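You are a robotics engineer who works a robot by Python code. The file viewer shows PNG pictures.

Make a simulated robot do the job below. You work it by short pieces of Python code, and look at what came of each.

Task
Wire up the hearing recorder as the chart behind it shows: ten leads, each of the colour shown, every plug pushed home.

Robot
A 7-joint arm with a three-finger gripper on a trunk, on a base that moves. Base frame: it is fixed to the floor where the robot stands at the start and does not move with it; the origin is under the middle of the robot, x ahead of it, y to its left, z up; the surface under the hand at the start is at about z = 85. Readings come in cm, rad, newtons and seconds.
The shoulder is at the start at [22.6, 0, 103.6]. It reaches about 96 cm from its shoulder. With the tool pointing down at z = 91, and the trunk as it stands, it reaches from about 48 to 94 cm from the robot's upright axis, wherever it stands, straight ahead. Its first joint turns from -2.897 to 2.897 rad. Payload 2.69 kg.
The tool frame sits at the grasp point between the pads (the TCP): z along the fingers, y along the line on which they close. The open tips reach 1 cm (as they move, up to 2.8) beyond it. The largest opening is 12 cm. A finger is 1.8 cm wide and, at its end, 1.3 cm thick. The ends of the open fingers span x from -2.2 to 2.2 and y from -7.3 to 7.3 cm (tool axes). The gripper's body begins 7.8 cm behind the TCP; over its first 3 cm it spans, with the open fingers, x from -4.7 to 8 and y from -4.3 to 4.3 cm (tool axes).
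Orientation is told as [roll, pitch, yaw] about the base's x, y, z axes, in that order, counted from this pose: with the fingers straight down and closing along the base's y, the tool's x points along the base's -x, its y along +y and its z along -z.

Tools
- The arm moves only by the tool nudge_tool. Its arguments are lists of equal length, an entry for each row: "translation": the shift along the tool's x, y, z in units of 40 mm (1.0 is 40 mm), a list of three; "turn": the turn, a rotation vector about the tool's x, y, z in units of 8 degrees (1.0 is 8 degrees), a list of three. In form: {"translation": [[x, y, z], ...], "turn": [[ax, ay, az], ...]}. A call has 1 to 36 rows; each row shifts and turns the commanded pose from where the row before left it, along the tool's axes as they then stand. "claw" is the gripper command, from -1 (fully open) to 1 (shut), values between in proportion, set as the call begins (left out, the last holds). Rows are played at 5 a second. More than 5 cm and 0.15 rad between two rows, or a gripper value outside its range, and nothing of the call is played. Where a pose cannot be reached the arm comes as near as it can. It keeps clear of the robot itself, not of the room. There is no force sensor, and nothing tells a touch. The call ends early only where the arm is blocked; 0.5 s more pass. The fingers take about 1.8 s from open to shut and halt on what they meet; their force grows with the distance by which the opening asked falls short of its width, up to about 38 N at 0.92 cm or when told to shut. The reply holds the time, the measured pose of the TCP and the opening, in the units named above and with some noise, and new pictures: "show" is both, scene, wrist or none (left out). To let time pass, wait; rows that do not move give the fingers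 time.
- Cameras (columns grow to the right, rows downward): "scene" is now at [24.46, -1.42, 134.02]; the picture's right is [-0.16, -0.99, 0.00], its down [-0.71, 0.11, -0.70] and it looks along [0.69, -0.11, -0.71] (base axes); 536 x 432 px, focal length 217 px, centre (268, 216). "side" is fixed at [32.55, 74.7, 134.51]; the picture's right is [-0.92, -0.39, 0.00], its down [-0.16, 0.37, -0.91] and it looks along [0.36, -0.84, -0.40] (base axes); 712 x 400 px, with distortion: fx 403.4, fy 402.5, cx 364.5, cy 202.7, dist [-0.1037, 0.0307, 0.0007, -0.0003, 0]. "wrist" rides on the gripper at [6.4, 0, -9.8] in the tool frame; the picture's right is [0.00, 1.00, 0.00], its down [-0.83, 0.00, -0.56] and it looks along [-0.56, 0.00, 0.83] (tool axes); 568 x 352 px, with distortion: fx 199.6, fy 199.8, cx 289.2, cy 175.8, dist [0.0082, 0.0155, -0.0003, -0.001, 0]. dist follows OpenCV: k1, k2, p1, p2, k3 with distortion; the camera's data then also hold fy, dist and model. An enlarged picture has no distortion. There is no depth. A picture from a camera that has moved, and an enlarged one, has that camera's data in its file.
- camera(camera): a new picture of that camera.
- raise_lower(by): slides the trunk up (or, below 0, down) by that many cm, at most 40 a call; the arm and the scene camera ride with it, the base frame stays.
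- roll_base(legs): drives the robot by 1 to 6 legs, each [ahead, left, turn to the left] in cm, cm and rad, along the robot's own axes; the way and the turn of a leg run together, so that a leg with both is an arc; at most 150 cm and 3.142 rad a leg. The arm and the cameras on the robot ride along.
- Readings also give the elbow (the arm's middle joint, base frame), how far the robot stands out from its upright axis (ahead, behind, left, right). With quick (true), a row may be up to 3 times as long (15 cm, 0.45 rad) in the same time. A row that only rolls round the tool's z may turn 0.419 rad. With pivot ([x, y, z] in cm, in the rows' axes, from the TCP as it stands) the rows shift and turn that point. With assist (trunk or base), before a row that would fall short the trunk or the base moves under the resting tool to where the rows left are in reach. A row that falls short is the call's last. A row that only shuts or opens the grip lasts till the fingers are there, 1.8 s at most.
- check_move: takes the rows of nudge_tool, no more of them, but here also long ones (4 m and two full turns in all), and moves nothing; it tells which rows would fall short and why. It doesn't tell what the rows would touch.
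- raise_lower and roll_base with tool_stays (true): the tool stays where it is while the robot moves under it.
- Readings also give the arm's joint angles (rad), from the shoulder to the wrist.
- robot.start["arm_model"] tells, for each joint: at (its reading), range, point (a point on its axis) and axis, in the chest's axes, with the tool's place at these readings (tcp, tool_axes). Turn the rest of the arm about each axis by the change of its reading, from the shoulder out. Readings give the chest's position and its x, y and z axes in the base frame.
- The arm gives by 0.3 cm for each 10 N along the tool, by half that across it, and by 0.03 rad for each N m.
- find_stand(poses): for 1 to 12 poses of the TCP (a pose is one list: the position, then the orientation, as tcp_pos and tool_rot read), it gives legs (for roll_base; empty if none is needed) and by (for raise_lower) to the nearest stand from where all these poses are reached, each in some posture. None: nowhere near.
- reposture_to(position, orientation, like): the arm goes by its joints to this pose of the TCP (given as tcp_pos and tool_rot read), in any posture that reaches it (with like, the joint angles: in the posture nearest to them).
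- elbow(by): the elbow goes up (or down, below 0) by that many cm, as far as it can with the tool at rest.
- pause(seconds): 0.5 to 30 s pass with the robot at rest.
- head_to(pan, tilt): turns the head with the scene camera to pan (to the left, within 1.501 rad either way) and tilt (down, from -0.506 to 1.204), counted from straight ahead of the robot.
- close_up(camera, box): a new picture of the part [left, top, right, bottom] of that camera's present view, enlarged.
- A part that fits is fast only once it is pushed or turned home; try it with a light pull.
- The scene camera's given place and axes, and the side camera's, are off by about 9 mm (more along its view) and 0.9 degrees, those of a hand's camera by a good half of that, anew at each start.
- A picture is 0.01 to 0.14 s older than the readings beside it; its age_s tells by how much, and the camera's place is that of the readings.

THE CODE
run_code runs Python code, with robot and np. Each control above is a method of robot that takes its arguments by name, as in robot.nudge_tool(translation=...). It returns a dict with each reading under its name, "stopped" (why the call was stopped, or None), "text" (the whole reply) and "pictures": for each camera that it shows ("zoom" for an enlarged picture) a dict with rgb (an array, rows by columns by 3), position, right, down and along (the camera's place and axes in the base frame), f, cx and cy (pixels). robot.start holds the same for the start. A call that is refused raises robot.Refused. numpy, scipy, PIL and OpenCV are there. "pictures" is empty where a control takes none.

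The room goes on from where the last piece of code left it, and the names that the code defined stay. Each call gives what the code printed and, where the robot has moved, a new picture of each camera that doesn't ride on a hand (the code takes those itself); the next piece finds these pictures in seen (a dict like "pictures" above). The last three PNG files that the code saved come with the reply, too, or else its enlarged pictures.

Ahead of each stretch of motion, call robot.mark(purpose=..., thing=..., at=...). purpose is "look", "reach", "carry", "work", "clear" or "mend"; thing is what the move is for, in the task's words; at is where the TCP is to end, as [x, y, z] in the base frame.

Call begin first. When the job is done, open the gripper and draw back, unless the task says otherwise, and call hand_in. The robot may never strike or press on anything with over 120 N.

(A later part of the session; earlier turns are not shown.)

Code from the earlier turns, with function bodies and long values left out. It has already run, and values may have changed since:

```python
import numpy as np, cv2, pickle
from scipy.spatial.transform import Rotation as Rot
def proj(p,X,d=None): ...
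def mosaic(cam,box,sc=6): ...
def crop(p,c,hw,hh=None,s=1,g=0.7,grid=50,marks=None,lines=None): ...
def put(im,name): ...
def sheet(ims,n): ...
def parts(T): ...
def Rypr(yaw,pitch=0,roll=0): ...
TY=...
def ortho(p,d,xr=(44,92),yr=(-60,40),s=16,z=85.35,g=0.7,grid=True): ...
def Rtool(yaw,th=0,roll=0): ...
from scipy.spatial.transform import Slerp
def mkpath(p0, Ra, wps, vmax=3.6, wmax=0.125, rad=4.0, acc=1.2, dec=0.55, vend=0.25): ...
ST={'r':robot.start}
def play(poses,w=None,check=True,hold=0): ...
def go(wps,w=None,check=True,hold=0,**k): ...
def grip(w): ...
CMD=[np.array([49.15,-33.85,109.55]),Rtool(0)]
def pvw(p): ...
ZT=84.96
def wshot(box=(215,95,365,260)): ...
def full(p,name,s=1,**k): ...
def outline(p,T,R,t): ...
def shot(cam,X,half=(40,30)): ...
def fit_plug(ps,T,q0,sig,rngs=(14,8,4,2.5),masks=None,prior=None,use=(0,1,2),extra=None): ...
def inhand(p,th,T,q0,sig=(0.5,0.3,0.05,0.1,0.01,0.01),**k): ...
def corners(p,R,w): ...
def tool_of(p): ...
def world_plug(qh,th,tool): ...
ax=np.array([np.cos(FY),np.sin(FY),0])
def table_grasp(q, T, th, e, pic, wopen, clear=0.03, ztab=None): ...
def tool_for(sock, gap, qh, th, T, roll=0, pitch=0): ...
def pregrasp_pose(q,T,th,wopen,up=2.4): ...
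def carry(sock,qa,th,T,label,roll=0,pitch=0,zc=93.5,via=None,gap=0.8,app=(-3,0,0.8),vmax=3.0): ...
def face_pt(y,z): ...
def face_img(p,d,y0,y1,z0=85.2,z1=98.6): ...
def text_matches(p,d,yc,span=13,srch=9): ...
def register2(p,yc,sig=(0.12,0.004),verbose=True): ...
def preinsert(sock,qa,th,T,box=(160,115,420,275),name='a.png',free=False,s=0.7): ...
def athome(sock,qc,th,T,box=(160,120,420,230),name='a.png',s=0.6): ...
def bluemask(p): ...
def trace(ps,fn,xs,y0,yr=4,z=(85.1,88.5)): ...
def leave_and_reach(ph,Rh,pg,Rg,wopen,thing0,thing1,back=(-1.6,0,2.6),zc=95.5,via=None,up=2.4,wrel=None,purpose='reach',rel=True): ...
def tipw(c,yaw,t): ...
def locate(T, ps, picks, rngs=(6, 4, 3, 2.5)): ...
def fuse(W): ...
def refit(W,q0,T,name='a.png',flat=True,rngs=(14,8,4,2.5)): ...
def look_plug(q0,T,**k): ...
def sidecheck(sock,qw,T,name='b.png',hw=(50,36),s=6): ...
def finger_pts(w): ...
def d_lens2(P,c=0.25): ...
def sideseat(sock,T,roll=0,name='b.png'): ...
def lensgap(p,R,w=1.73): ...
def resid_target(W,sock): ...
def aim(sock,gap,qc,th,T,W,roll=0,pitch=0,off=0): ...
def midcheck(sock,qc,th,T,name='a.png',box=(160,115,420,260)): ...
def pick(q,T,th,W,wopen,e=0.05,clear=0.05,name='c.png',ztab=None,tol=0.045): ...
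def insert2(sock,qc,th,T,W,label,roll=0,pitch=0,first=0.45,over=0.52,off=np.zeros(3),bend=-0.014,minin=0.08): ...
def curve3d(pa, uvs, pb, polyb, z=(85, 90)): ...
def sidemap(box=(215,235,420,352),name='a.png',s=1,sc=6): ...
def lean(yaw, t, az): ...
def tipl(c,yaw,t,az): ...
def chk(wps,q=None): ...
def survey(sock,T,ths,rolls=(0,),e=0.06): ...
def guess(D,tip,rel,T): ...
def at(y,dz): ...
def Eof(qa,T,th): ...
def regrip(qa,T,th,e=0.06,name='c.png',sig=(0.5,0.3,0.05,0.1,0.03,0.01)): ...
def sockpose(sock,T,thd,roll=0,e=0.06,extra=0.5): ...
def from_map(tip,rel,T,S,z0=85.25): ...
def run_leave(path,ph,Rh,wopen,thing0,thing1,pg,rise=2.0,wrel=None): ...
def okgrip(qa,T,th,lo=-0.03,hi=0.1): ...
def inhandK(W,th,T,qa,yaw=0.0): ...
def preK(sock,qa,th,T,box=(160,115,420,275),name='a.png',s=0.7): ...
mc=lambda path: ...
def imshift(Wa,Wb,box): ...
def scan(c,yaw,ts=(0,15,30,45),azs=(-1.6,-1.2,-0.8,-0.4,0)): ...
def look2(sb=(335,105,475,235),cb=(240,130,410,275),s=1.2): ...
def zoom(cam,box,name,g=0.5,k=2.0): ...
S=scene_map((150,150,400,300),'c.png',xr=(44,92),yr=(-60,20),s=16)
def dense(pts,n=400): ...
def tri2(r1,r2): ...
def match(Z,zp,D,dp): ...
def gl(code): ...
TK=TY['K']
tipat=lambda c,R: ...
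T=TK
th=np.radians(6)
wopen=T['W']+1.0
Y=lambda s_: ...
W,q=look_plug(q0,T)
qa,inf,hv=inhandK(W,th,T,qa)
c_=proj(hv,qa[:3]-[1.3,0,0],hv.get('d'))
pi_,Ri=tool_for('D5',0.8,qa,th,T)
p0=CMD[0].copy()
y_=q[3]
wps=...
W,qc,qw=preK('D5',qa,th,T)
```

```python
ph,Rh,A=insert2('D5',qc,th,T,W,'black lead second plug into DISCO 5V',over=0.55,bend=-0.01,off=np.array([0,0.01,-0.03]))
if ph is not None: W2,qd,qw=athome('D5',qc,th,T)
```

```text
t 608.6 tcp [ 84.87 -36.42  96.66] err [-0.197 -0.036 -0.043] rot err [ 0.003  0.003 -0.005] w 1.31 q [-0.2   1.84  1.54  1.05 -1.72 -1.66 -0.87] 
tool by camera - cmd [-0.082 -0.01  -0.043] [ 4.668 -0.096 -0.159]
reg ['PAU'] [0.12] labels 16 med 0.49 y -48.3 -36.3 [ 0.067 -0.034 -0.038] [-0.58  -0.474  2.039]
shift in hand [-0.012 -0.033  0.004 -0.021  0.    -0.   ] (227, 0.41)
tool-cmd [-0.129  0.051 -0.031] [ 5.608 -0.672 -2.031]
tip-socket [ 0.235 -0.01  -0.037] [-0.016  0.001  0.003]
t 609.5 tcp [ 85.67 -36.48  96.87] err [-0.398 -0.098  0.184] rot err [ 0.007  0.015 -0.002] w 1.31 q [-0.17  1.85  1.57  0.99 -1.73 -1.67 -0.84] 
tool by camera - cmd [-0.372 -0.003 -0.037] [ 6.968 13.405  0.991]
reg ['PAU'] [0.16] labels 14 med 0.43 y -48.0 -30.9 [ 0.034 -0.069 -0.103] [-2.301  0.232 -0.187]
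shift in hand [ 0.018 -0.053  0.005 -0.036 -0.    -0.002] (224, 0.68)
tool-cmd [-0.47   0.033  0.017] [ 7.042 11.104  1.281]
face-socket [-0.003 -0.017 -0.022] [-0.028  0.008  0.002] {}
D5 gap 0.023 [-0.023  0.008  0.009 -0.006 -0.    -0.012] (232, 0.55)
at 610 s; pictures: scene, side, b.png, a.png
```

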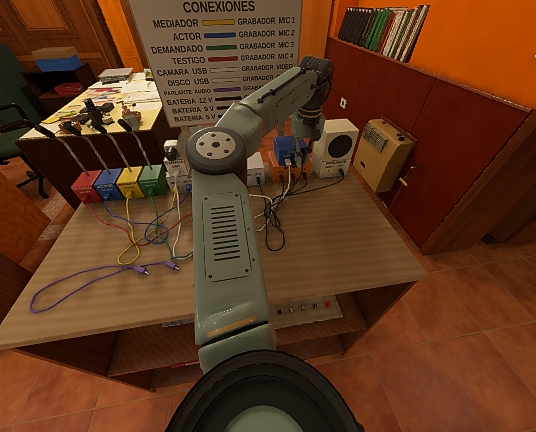

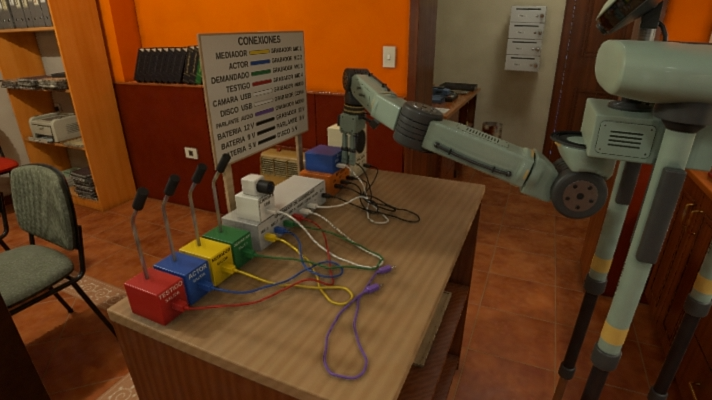

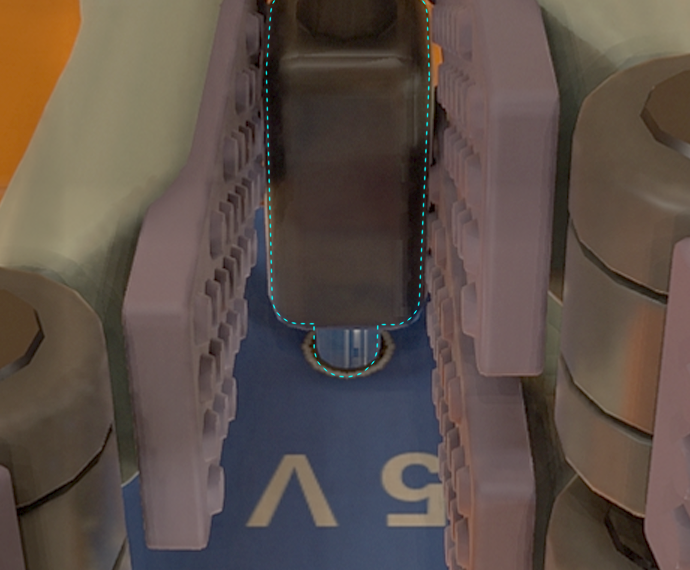

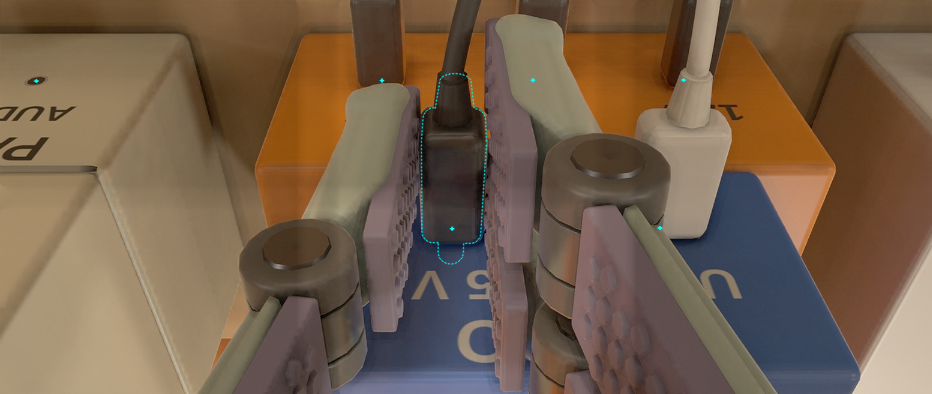

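```python
Zp=mosaic('scene',[20,225,200,325]); Zp['d']=S['d'].copy()
put(ortho(Zp,Zp['d'],xr=(44,72),yr=(-8,42),s=28,z=85.25),'a.png')
Dp=sidemap((310,250,410,390),'b.png',s=1.2)
Zq=mosaic('scene',[115,245,195,295]); Zq['d']=S['d'].copy(); full(Zq,'c.png',s=2.2,grid=100,g=0.6)
```

```text
at 610 s; pictures: a.png, b.png, c.png
```

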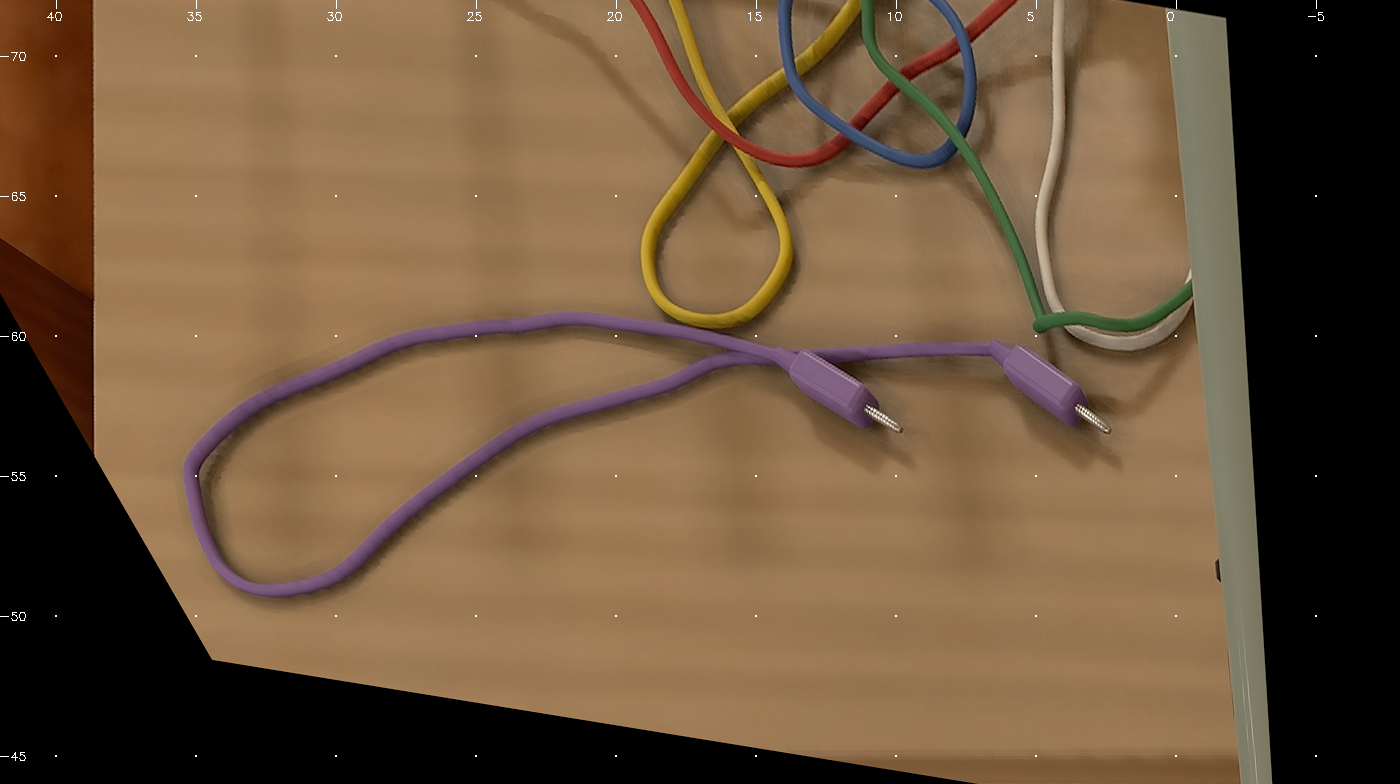

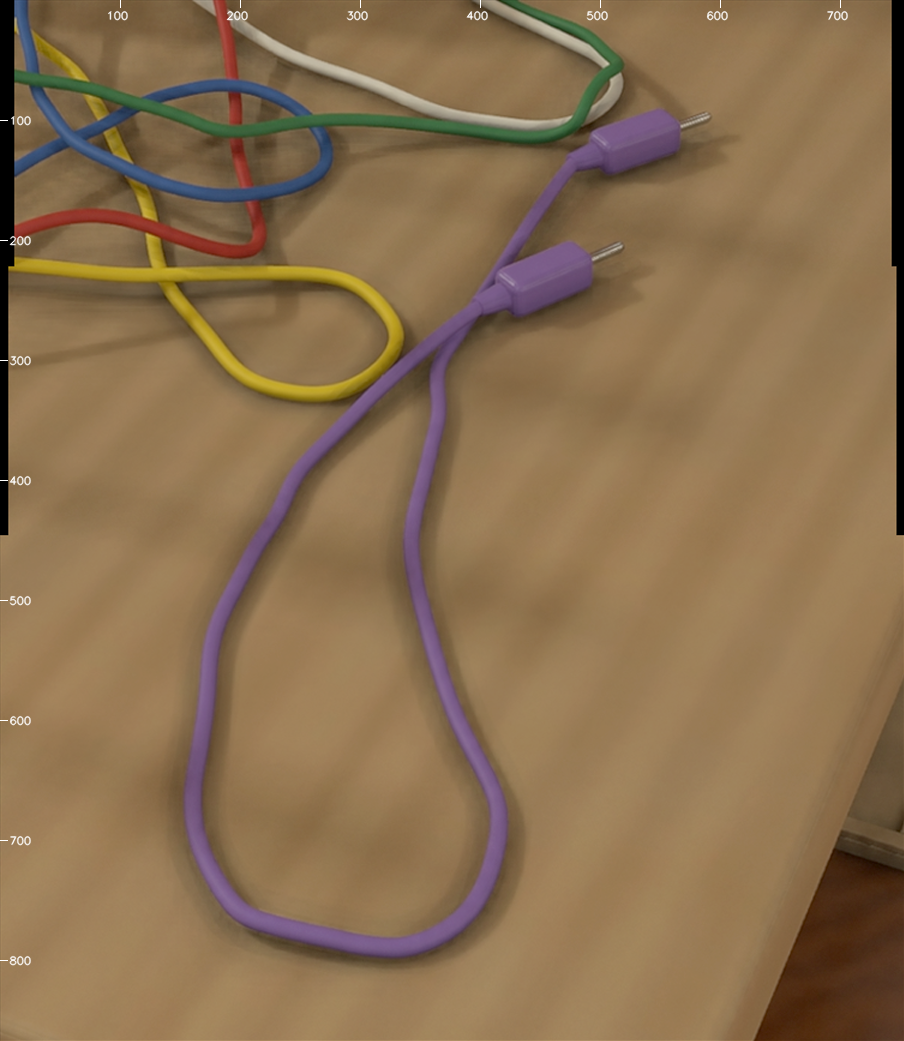

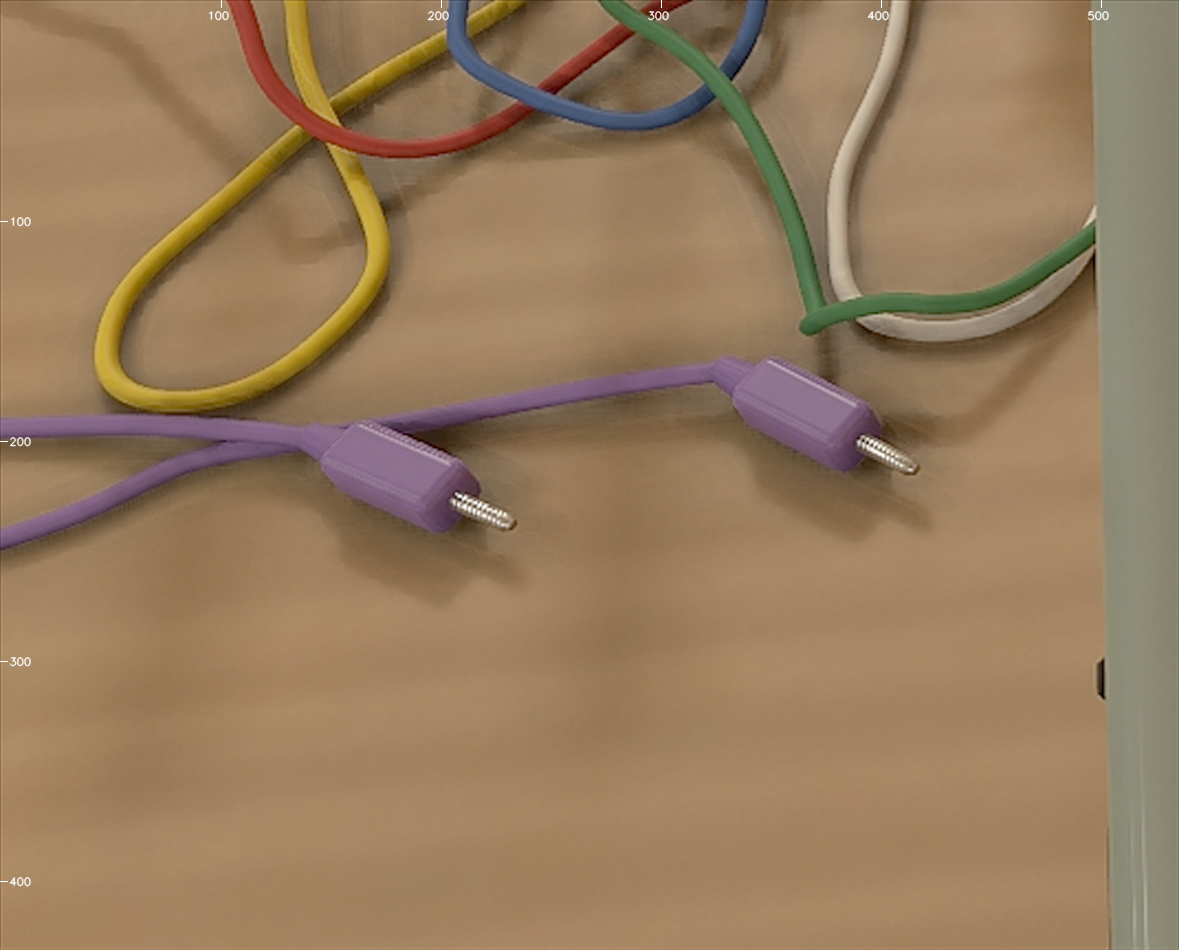

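```python
TP=TY['P']; survey('PAU',TP,[10,12,13,14,15],e=0.03); survey('GAU',TP,[6],e=0.03)
Dq=shot('side',np.array([58,8,85.5]),(35,25))
qP2=guess(Zq,(514/2.2,523/2.2),(300/2.2,436/2.2),TP); qP2,inf=fit_plug([Zq,Dq],TP,qP2,(1,1,0.1,0.3,0.06,0.06),rngs=(6,4,2.5)); print(qP2,inf)
qP1=guess(Zq,(916/2.2,468/2.2),(718/2.2,369/2.2),TP); qP1,inf=fit_plug([Zq,Dq],TP,qP1,(1,1,0.1,0.3,0.06,0.06),rngs=(6,4,2.5)); print(qP1,inf)
put(sheet([crop(Zq,proj(Zq,qP2[:3],Zq['d'])-[20,10],90,60,s=3.5,g=0.7,grid=0,lines=outline(Zq,TP,Rypr(*qP2[3:]),qP2[:3])),crop(Dq,proj(Dq,qP2[:3],Dq['d'])-[30,-15],90,60,s=3.5,g=0.7,grid=0,lines=outline(Dq,TP,Rypr(*qP2[3:]),qP2[:3]))],2),'a.png')
```

```text
PAU 10 0 [ 2.66  0.   -2.55] [ 85.6 -48.   90.7] {'body': {'spk': 1.38}, 'box': {'spk': -0.42}, 'ring': {'spk': 1.84}}
PAU 12 0 [ 2.74  0.   -2.61] [ 85.5 -48.   90.7] {'body': {'spk': 1.74}, 'box': {'spk': -0.01}}
PAU 13 0 [ 2.78  0.   -2.64] [ 85.5 -48.   90.8] {'body': {'spk': 1.93}, 'box': {'spk': 0.2}}
PAU 14 0 [ 2.81  0.   -2.66] [ 85.4 -48.   90.8] {'box': {'spk': 0.41}}
PAU 15 0 [ 2.85  0.   -2.69] [ 85.4 -48.   90.8] {'box': {'spk': 0.61}}
GAU 6 0 [ 2.5   0.   -2.43] [ 85.6 -17.7  90.5] {}
len 5.25425465770163 model 4.915808851561603
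[57.169 10.855 85.59  -2.114  0.014  0.003] (191, 0.19)
len 5.067452883780286 model 4.915808851561603
[57.229  3.394 85.603 -2.182  0.002  0.003] (181, 0.21)
at 610 s; pictures: a.png
```

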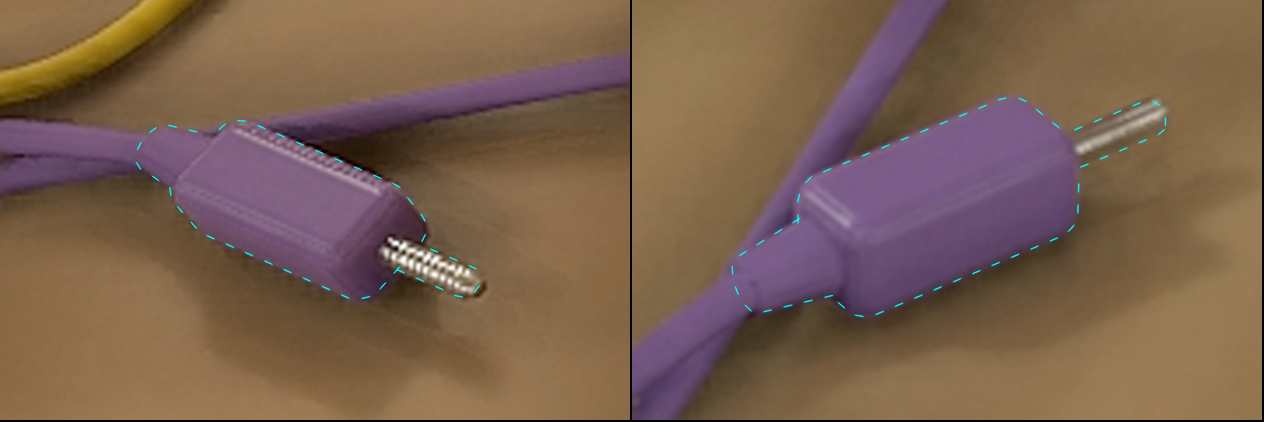

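```python
Tprev=T; wrel_=wopen
T=TP; th=np.radians(13.5); wopen=T['W']+1.0
q0=qP2.copy(); q0[2]=ZT+T['H']/2; q0[4:]=0
pg,Rg=pregrasp_pose(q0,T,th,wopen); print(pg)
mid=Slerp([0,1],Rot.from_matrix([Rh,Rg]))
wps=[(ph+[-1.6,0,2.6],Rh),(np.array([77.5,-33,99.5]),mid(0.12).as_matrix()),(np.array([63,-6,96.5]),mid(0.65).as_matrix()),(pg+[0.2,-2.0,5.5],mid(0.96).as_matrix()),(pg+[0,0,2.4],Rg)]
chk(wps+[(pg,Rg),(np.array([56,-10,98]),Rtool(-1.75,th)),(np.array([54,-35,98]),Rtool(-1.6,th)),(np.array([53.5,-60,96]),Rtool(-1.55,th)),(np.array([70,-53,95]),Rtool(-0.7,th)),(np.array([83,-48,90.8]),Rtool(0,th))])
```

```text
[58.629 13.274 88.19 ]
[ 83.9 -36.4  99.3] [-0.2   1.87  1.49  1.06 -1.72 -1.72 -0.89] 0.0 0.29
[ 77.5 -33.   99.5] [-0.45  1.86  1.39  1.45 -1.78 -1.69 -0.81] 0.0 0.3
[63.  -6.  96.5] [-1.34  1.77  1.27  1.98 -2.03 -1.63  0.65] 0.0 0.38
[58.8 11.3 93.7] [-1.59  1.81  1.43  1.77 -2.06 -1.71  1.79] 0.0 0.29
[58.6 13.3 90.6] [-1.59  1.79  1.5   1.74 -2.02 -1.69  1.93] 0.0 0.32
[58.6 13.3 88.2] [-1.59  1.76  1.53  1.76 -1.98 -1.66  1.93] 0.0 0.35
[ 56 -10  98] [-1.41  1.76  1.16  2.17 -2.15 -1.64  0.88] 0.0 0.37
[ 54 -35  98] [-0.69  1.75  1.14  2.2  -1.98 -1.56  0.01] 0.0 0.36
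[ 53.5 -60.   96. ] [ 0.04  1.75  1.33  1.71 -1.73 -1.55 -0.24] 0.0 0.42
[ 70 -53  95] [-0.1   1.77  1.41  1.51 -1.6  -1.57 -0.73] 0.0 0.4
[ 83.  -48.   90.8] [-0.02  1.73  1.53  1.11 -1.49 -1.57 -1.09] 0.0 0.43
at 610 s; pictures: none, as the robot has not moved
```

```python
path=mkpath(ph-ax*0.04,Rh,wps,vmax=3.6,wmax=0.135,rad=4,acc=0.7,dec=0.5); print(len(path))
r=run_leave(path,ph,Rh,wopen,'black lead plug in DISCO 5V','purple lead plug (to PARLANTE AUDIO)',pg)
print(r['elbow'] if 'elbow' in r else r.keys())
qs=sideseat('D5',TK)
W,q=look_plug(q0,T,flat=False)
```

```text
25
t 611.3 tcp [ 82.85 -35.83  98.87] err [ 0.026 -0.123 -0.205] rot err [-0.     0.001 -0.005] w 2.2 q [-0.25  1.9   1.53  1.14 -1.78 -1.68 -0.91] 
t 616.1 tcp [58.74 13.41 90.73] err [0.111 0.136 0.14 ] rot err [-0.001  0.005  0.002] w 2.2 q [-1.58  1.74  1.47  1.73 -1.98 -1.73  1.92] 
[26.04, 20.36, 110.53]
no sockets []
D5 gap -0.015 [ 0.015  0.    -0.    -0.    -0.     0.003] (25, 0.27)
tool by camera - cmd [0.325 0.009 0.1  ] [-1.461  5.664  6.188]
plug [57.276 10.967 85.533 -2.124 -0.003  0.002] moved [ 0.106  0.112 -0.006 -0.011 -0.003  0.002] (252, 0.11) low 84.949
at 616 s; pictures: scene, side, b.png, a.png
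```

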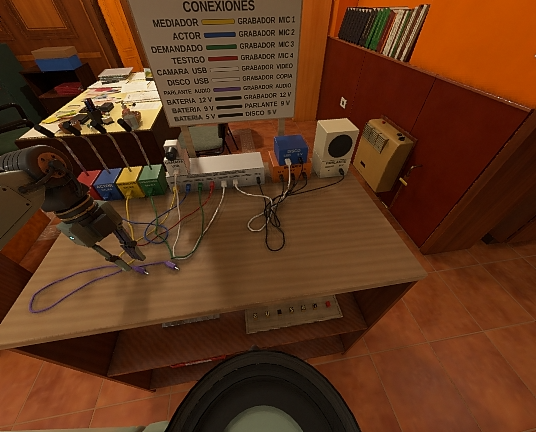

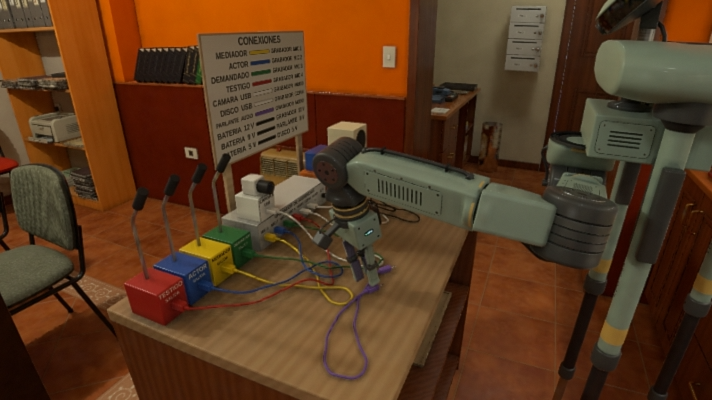

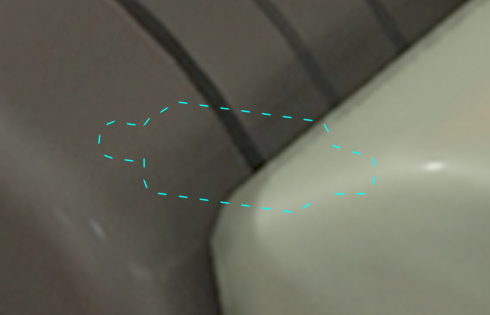

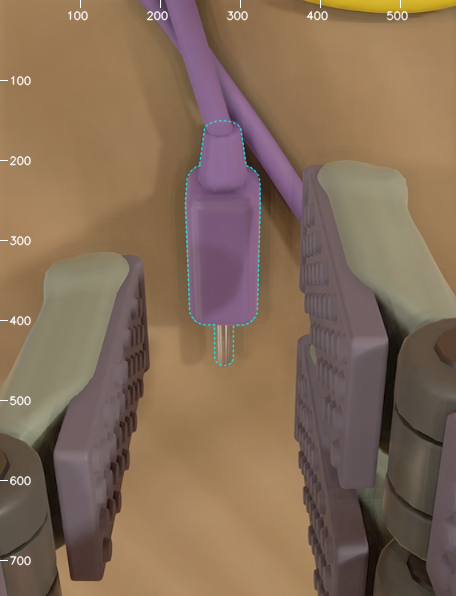

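```python
q[4]=0; low=(parts(T)[0]@Rypr(q[3],q[4],0).T+q[:3])[:,2].min()
pgc,Rgc,qh=table_grasp(q,T,th,0.0,W,wopen,clear=-0.02,ztab=low)
u=np.array([np.cos(q[3]),np.sin(q[3]),0]); n_=np.array([-u[1],u[0],0])
wps=[(pgc+3.9*u-0.15*n_+[0,0,1.2],Rgc),(pgc+4.3*u-0.15*n_+[0,0,0.06],Rgc),(pgc+2.0*u-0.1*n_+[0,0,0.06],Rgc),(pgc+[0,0,0.04],Rgc)]
robot.mark(purpose='reach',thing='purple lead plug (to PARLANTE AUDIO)',at=pgc.tolist())
r=play(mkpath(CMD[0],CMD[1],wps,vmax=0.9,rad=0.35,acc=0.35,dec=0.3,vend=0.15))
W=wshot((235,85,345,200)); qa,inf,hv=inhand(W,th,T,qh,sig=(0.5,0.3,0.035,0.1,0.006,0.01)); print('open: vs plan',qa-qh,inf,'e',Eof(qa,T,th))
full(W,'a.png',s=1.0,lines=outline(hv,T,Rypr(*qa[3:]),qa[:3]),g=0.6,grid=0)
Xc=np.array([58.5,11,85.5]); Dc=shot('side',Xc,(35,25)); put(crop(Dc,proj(Dc,Xc,Dc['d']),170,120,s=2.6,g=0.6,grid=0),'b.png')
```

```text
depth 0.01
t 618.9 tcp [58.72 13.1  88.24] err [ 0.121 -0.176  0.137] rot err [ 0.    -0.001 -0.007] w 2.2 q [-1.59  1.71  1.5   1.76 -1.94 -1.7   1.93] 
tool by camera - cmd [ 0.217 -0.024  0.137] [ 0.967  0.997 -0.505]
open: vs plan [-0.108  0.084 -0.001 -0.041 -0.     0.   ] (180, 0.31) e -0.10834036499670185
at 619 s; pictures: scene, side, a.png, b.png
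```

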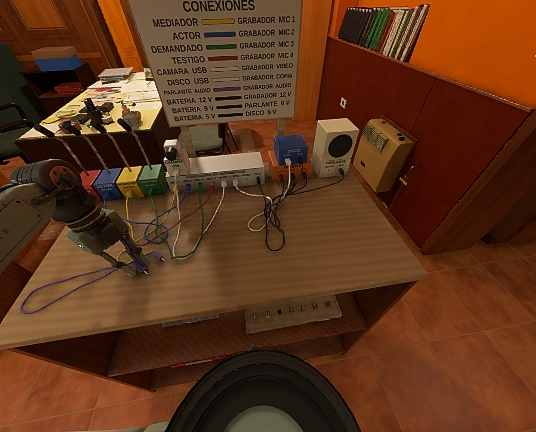

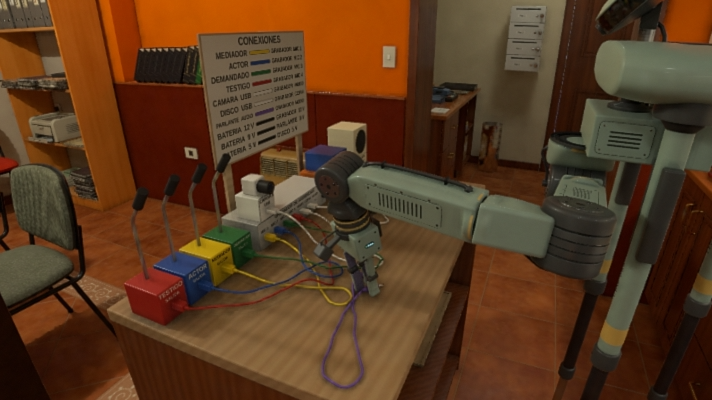

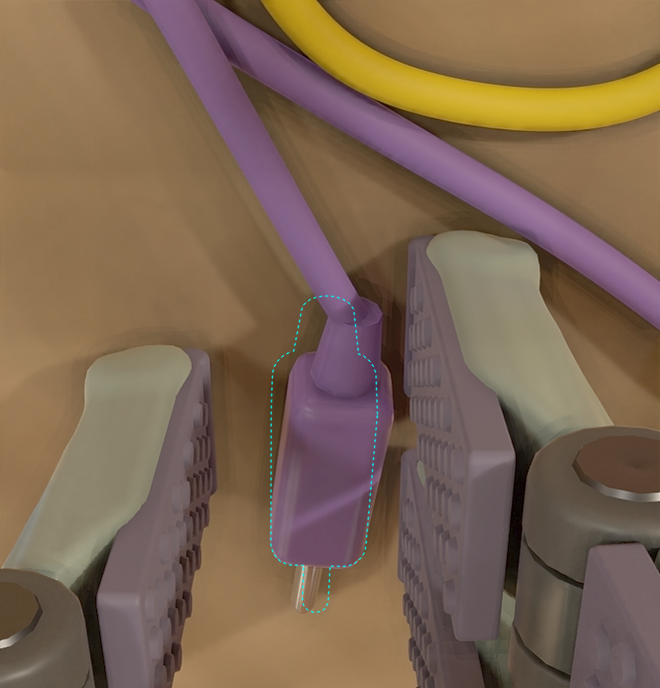

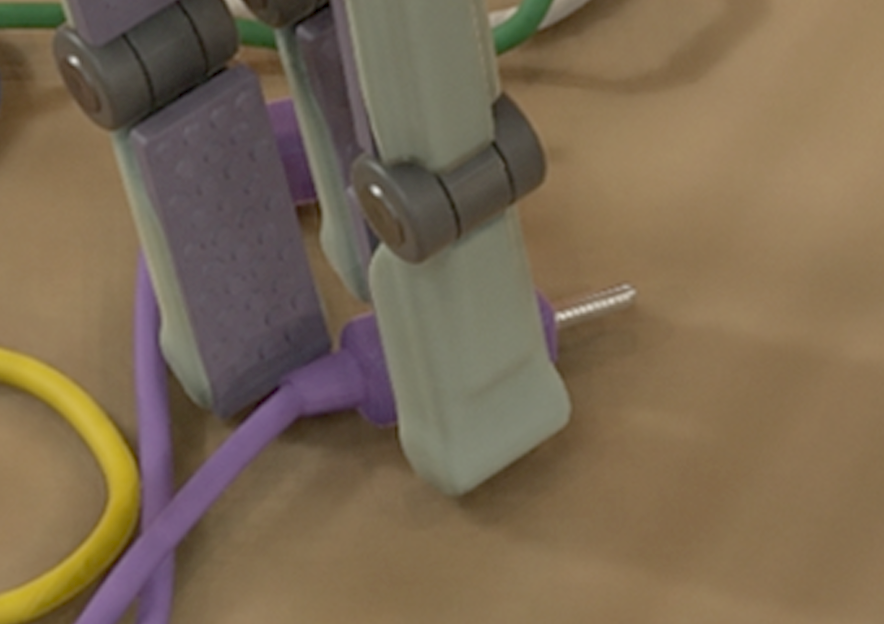

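```python
fuse(W); q0=guess(W,(303,608),(357,308),T); q=refit(W,q0,T,flat=True,rngs=(8,4,2.5))
qq,inf=fit_plug([W,Dc],T,q,(1,1,0.1,0.3,0.03,0.03),rngs=(4,2.5)); print(qq,inf)
pgc,Rgc,qh=table_grasp(q,T,th,0.0,W,wopen,clear=-0.02,ztab=ZT)
print(pgc-CMD[0],Rot.from_matrix(Rgc@CMD[1].T).as_rotvec()); tl=tool_of(W); print('lowest corner over desk',corners(*tl,wopen)[:,2].min()-ZT)
cs=corners(*tl,wopen); cs0=cs.copy(); cs0[:,2]=ZT
put(crop(Dc,proj(Dc,Xc+[1.2,2,0],Dc['d']),90,70,s=5,g=0.6,grid=0,marks=[proj(Dc,c_,Dc['d']) for c_ in cs]),'b.png')
```

```text
len 5.048701612202988 model 4.915808851561603
plug [57.3   10.906 85.536 -2.27   0.     0.001] moved [-0.03  -0.004 -0.002 -0.006  0.     0.001] (268, 0.1) low 84.959
[57.303 10.908 85.537 -2.269  0.004  0.   ] (339, 0.12)
depth 0.01
[ 0.38  -0.193 -0.045] [-0.001  0.004 -0.141]
lowest corner over desk 0.03261515074538579
at 619 s; pictures: a.png, b.png
```

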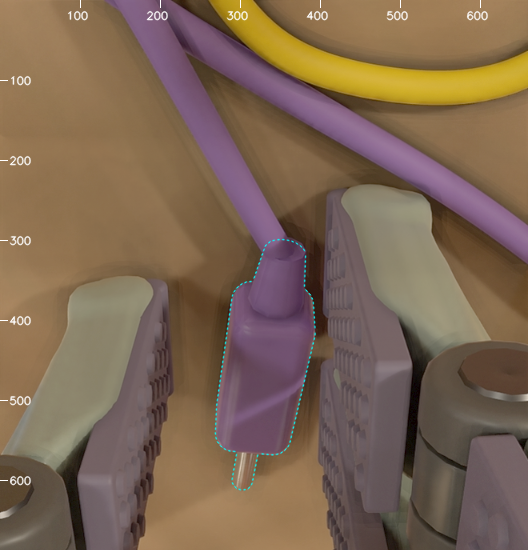

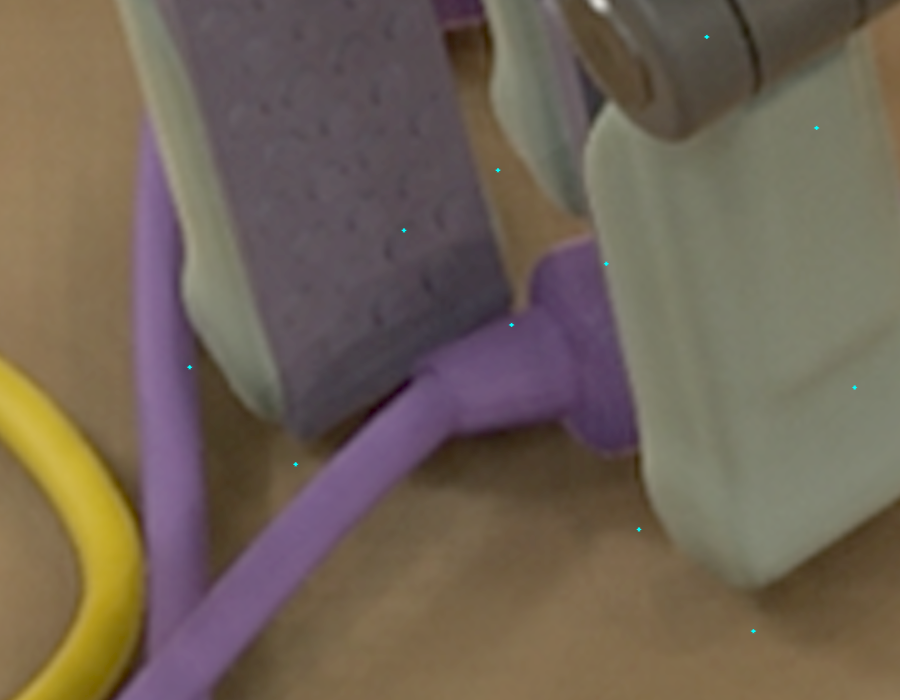

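```python
pgc,Rgc,qh=table_grasp(q,T,th,-0.02,W,wopen,clear=-0.14,ztab=ZT)
r=play(mkpath(CMD[0],CMD[1],[(pgc,Rgc)],vmax=0.4,wmax=0.06,acc=0.2,dec=0.2,vend=0.1))
W=wshot((243,120,337,195)); qa,inf,hv=inhand(W,th,T,qh,sig=(0.5,0.3,0.1,0.1,0.006,0.01)); print('open: vs plan',qa-qh,inf,'e',Eof(qa,T,th))
full(W,'a.png',s=1.0,lines=outline(hv,T,Rypr(*qa[3:]),qa[:3]),g=0.6,grid=0)
Dc=shot('side',Xc,(35,25)); put(crop(Dc,proj(Dc,Xc+[1.2,2,0],Dc['d']),90,70,s=5,g=0.6,grid=0),'b.png')
```

```text
depth 0.13
t 619.8 tcp [59.09 13.07 88.1 ] err [0.124 0.002 0.162] rot err [ 0.006 -0.006  0.001] w 2.2 q [-1.56  1.7   1.49  1.74 -1.92 -1.73  2.05] 
tool by camera - cmd [ 0.232 -0.117  0.288] [ 5.035 -5.449  5.929]
open: vs plan [-0.047  0.127  0.01  -0.015 -0.    -0.001] (189, 0.4) e -0.066524783633787
at 620 s; pictures: scene, side, a.png, b.png
```

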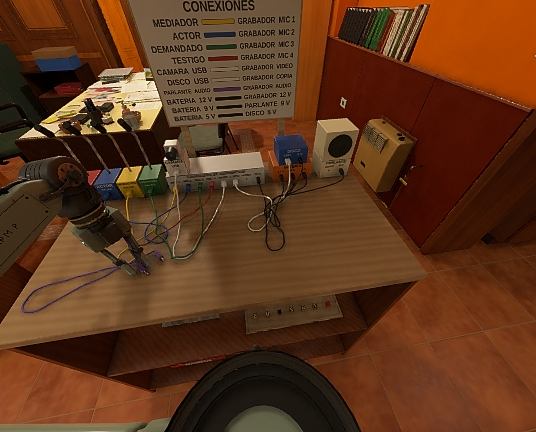

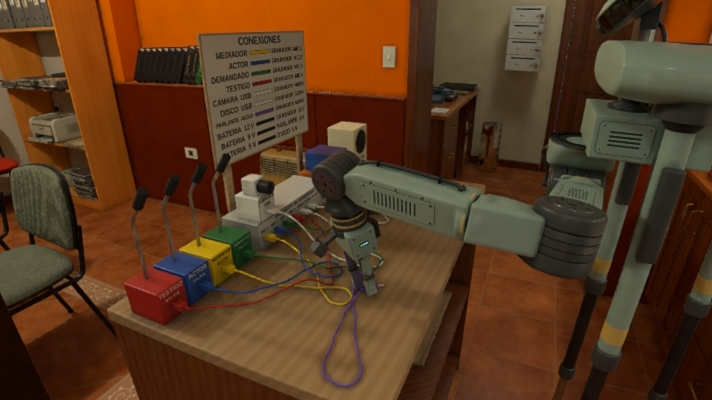

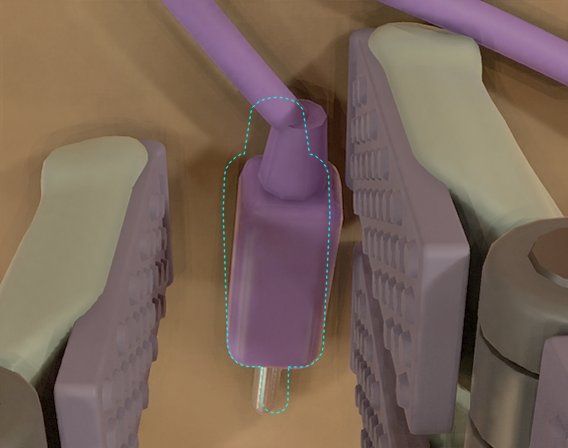

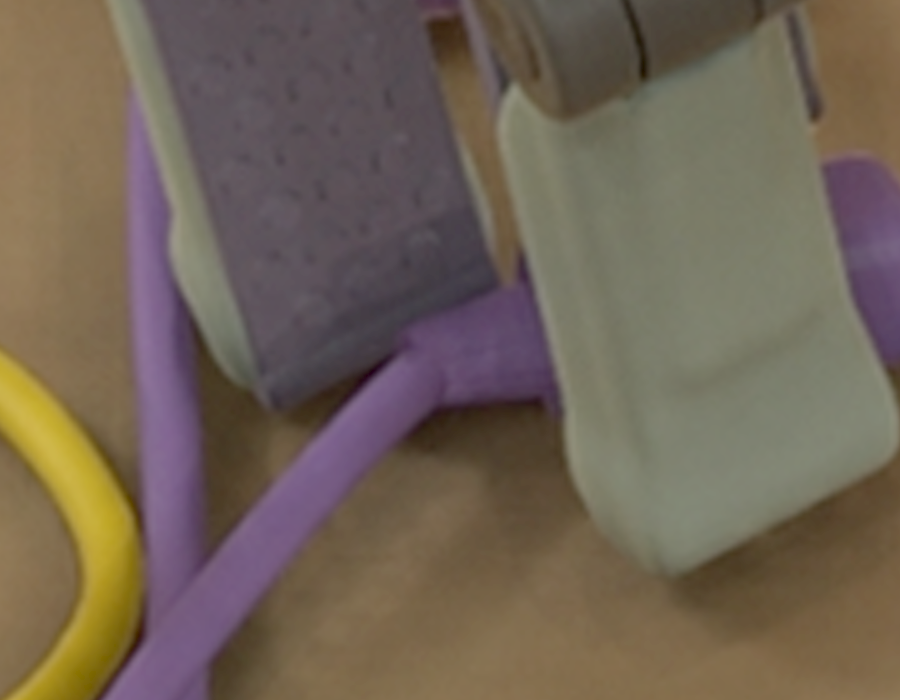

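```python
r=grip(0.2)
W=wshot((243,120,337,195)); q1=qh.copy(); q1[0]+=0.03
qa,inf,hv=inhand(W,th,T,q1,sig=(0.5,0.3,0.06,0.1,0.02,0.01)); print('in hand',qa,'vs plan',qa-qh,inf,'e',Eof(qa,T,th)); okgrip(qa,T,th)
full(W,'a.png',s=1.4,lines=outline(hv,T,Rypr(*qa[3:]),qa[:3]),g=0.6,grid=0)
Dc=shot('side',Xc,(35,25)); Zc=shot('scene',Xc,(25,20)); Zc['d']=S['d'].copy()
put(sheet([crop(Dc,proj(Dc,Xc+[0,0.5,0],Dc['d']),100,70,s=3.5,g=0.6,grid=0),crop(Zc,proj(Zc,Xc+[0,0.5,0],Zc['d']),100,70,s=3.5,g=0.6,grid=0)],2),'b.png')
```

```text
t 620.8 tcp [59.17 12.97 88.2 ] err [ 0.204 -0.098  0.262] rot err [ 0.     0.    -0.002] w 1.21 q [-1.56  1.7   1.49  1.74 -1.92 -1.74  2.05] 
tool by camera - cmd [ 0.188 -0.186  0.205] [-0.82  -0.192  2.521]
in hand [ 2.83  -0.005 -2.558  0.001 -0.008  0.   ] vs plan [ 0.084 -0.005 -0.074  0.001 -0.008  0.   ] (263, 0.32) e 0.06387860764246556
grip ok True
at 621 s; pictures: scene, side, a.png, b.png
```

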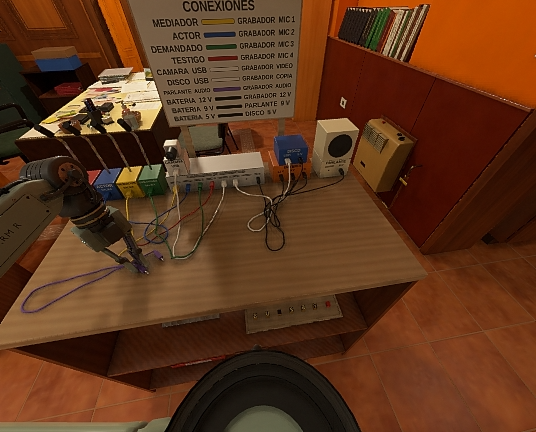

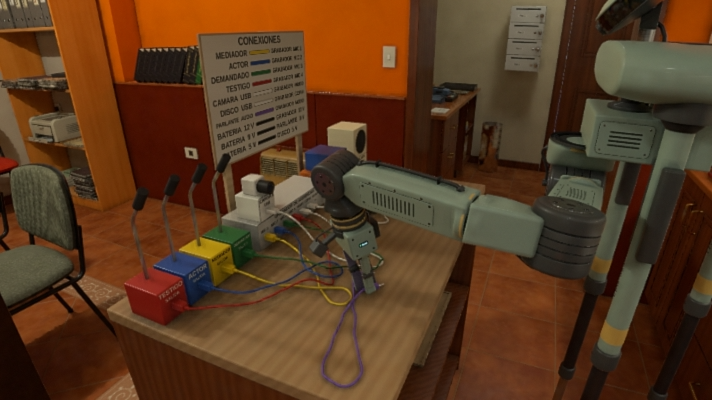

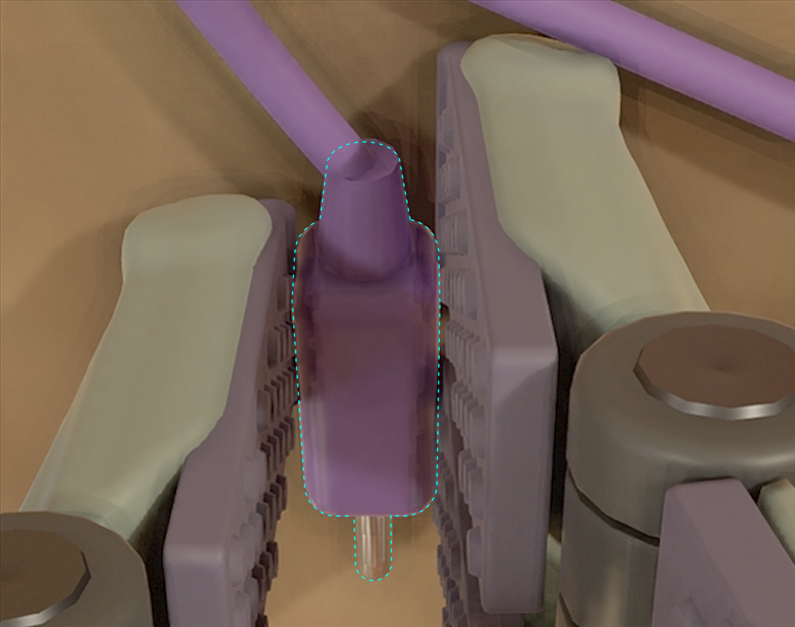

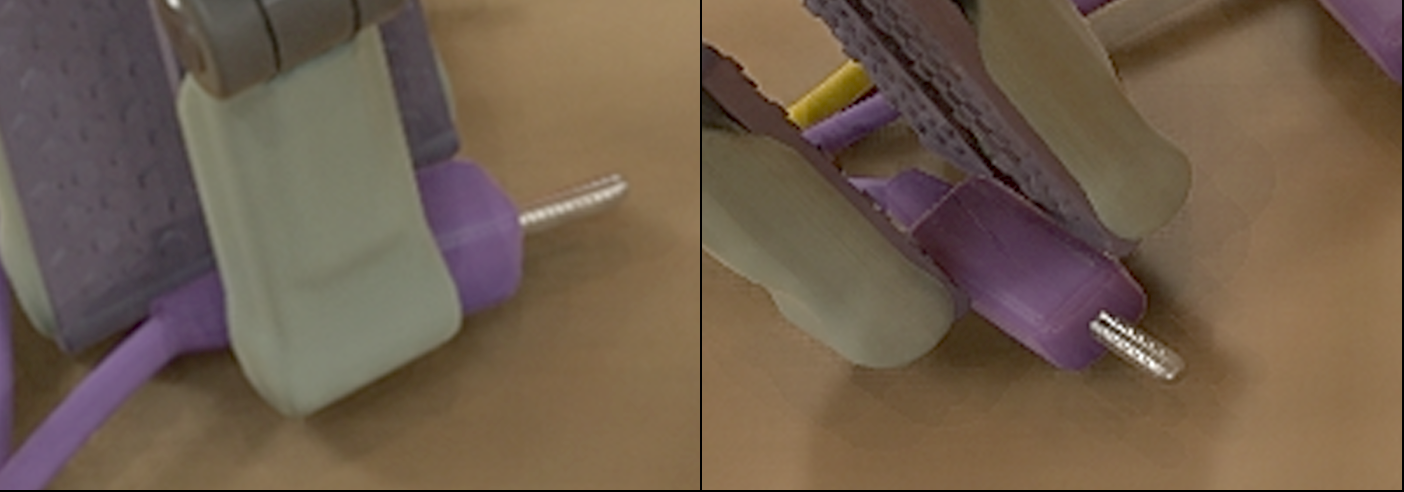

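```python
robot.mark(purpose='carry',thing='purple lead plug to PARLANTE AUDIO',at=tool_for('PAU',-T['pl'],qa,th,T)[0].tolist())
y_=q[3]; p0=CMD[0].copy()
r=go([(p0+[-0.2,-0.3,2.2],CMD[1].copy())],vmax=0.9,acc=0.3,dec=0.4)
W=wshot((243,120,337,195)); qb,inf,hv=inhand(W,th,T,qa,sig=(0.5,0.3,0.06,0.1,0.02,0.01)); print('in hand',qb,'shift',qb-qa,inf,'e',Eof(qb,T,th),r['width'])
full(W,'a.png',s=1.0,lines=outline(hv,T,Rypr(*qb[3:]),qb[:3]),g=0.6,grid=0)
Zp=mosaic('scene',[10,225,200,325]); Zp['d']=S['d'].copy()
put(ortho(Zp,Zp['d'],xr=(44,72),yr=(-8,42),s=24,z=85.25),'b.png')
W=wshot((243,120,337,195)); qb2,inf,hv=inhand(W,th,T,qb,sig=(0.5,0.3,0.06,0.1,0.02,0.01)); print('later',qb2-qb,inf)
```

```text
t 621.9 tcp [58.87 12.71 90.27] err [ 0.104 -0.058  0.132] rot err [ 0.005 -0.004 -0.001] w 1.21 q [-1.56  1.74  1.47  1.74 -1.96 -1.75  2.04] 
tool by camera - cmd [ 0.03  -0.1    0.243] [2.791 0.204 4.951]
in hand [ 2.914 -0.017 -2.634  0.002 -0.009  0.001] shift [ 0.085 -0.012 -0.076  0.    -0.002  0.001] (259, 0.5) e 0.1484030367904876 1.21
tool by camera - cmd [ 0.03  -0.1    0.243] [2.791 0.204 4.951]
later [ 0.054  0.005 -0.045  0.001 -0.006  0.002] (258, 0.29)
at 622 s; pictures: scene, side, a.png, b.png
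```

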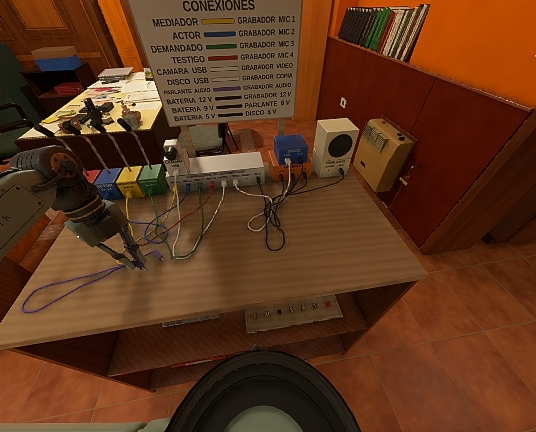

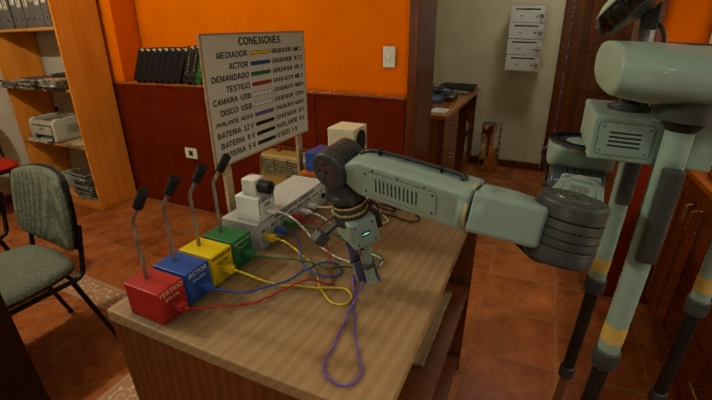

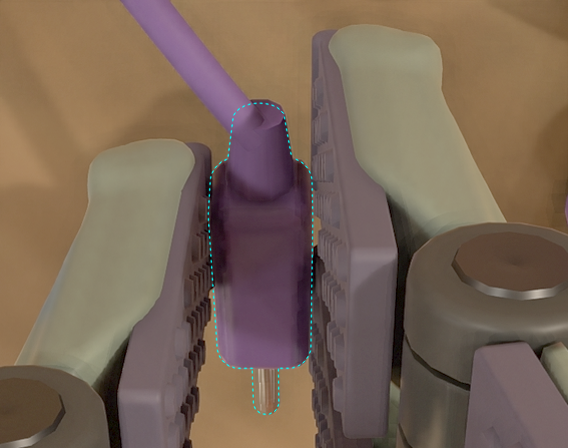

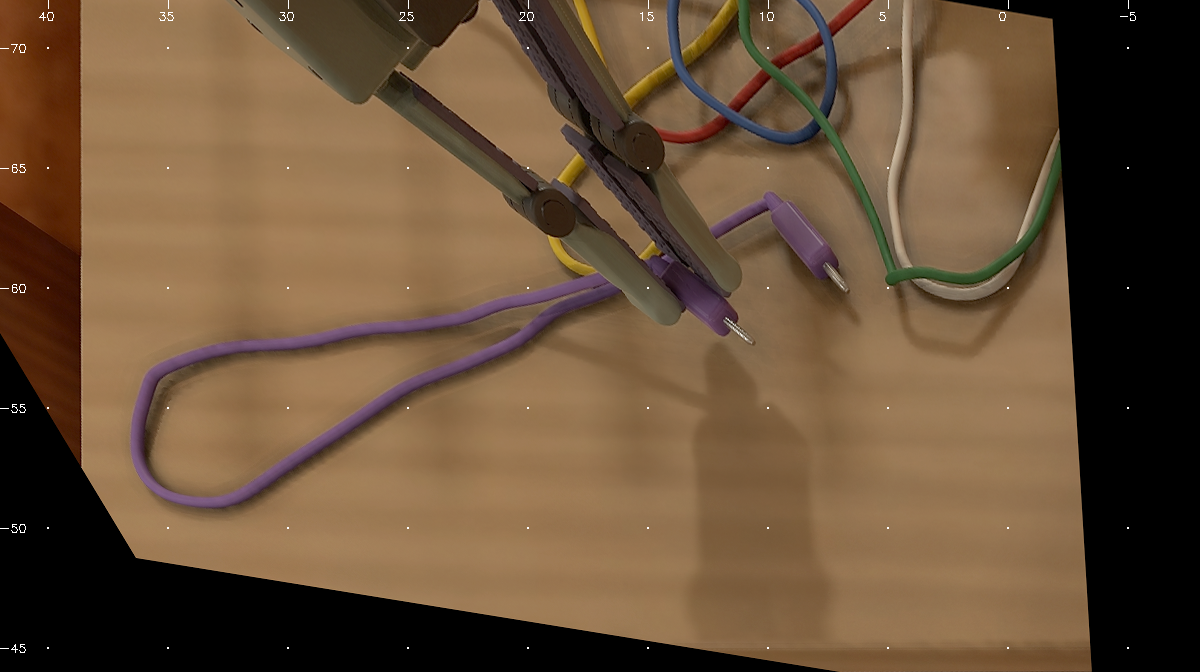

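```python
Xh=CMD[0]+[-1.5,-2,-2.6]; Dc=shot('side',Xh,(30,22)); Zc=shot('scene',Xh,(22,18)); Zc['d']=S['d'].copy(); fuse(W)
qw=world_plug(qb,th,tool_of(W)); q3,inf=fit_plug([W,Dc,Zc],T,qw,(1,1,1,0.1,0.05,0.03),rngs=(6,4,2.5)); print('world',qw,'stereo',q3,inf)
tl=tool_of(W); f_=tl[1]@Rtool(0,th).T; print('in hand by stereo',f_.T@(q3[:3]-tl[0]))
p0=CMD[0].copy()
wps=[(p0+[-0.8,-3.0,4.5],Rtool(y_+0.08,th)),(np.array([56.5,-8,98.5]),Rtool(-1.85,th)),(np.array([55.5,-27,99]),Rtool(-1.62,th))]
r=go(wps,vmax=2.6,wmax=0.1,rad=5,acc=0.5,dec=0.5); print(r['width'])
Zp=mosaic('scene',[10,225,250,325]); Zp['d']=S['d'].copy()
put(ortho(Zp,Zp['d'],xr=(44,72),yr=(-20,42),s=20,z=85.25),'a.png')
Dp=sidemap((300,215,440,390),'b.png',s=0.9)
```

```text
world [56.929 10.5   87.61  -2.265 -0.007  0.001] stereo [56.932 10.494 87.599 -2.264  0.004  0.007] (417, 0.55)
in hand by stereo [ 2.916 -0.011 -2.644]
t 626.6 tcp [ 55.58 -27.08  99.08] err [ 0.08 -0.08  0.08] rot err [-0.002  0.002 -0.004] w 1.21 q [-1.01  1.91  1.17  2.21 -2.15 -1.44  0.33] 
1.21
at 627 s; pictures: scene, side, a.png, b.png
```

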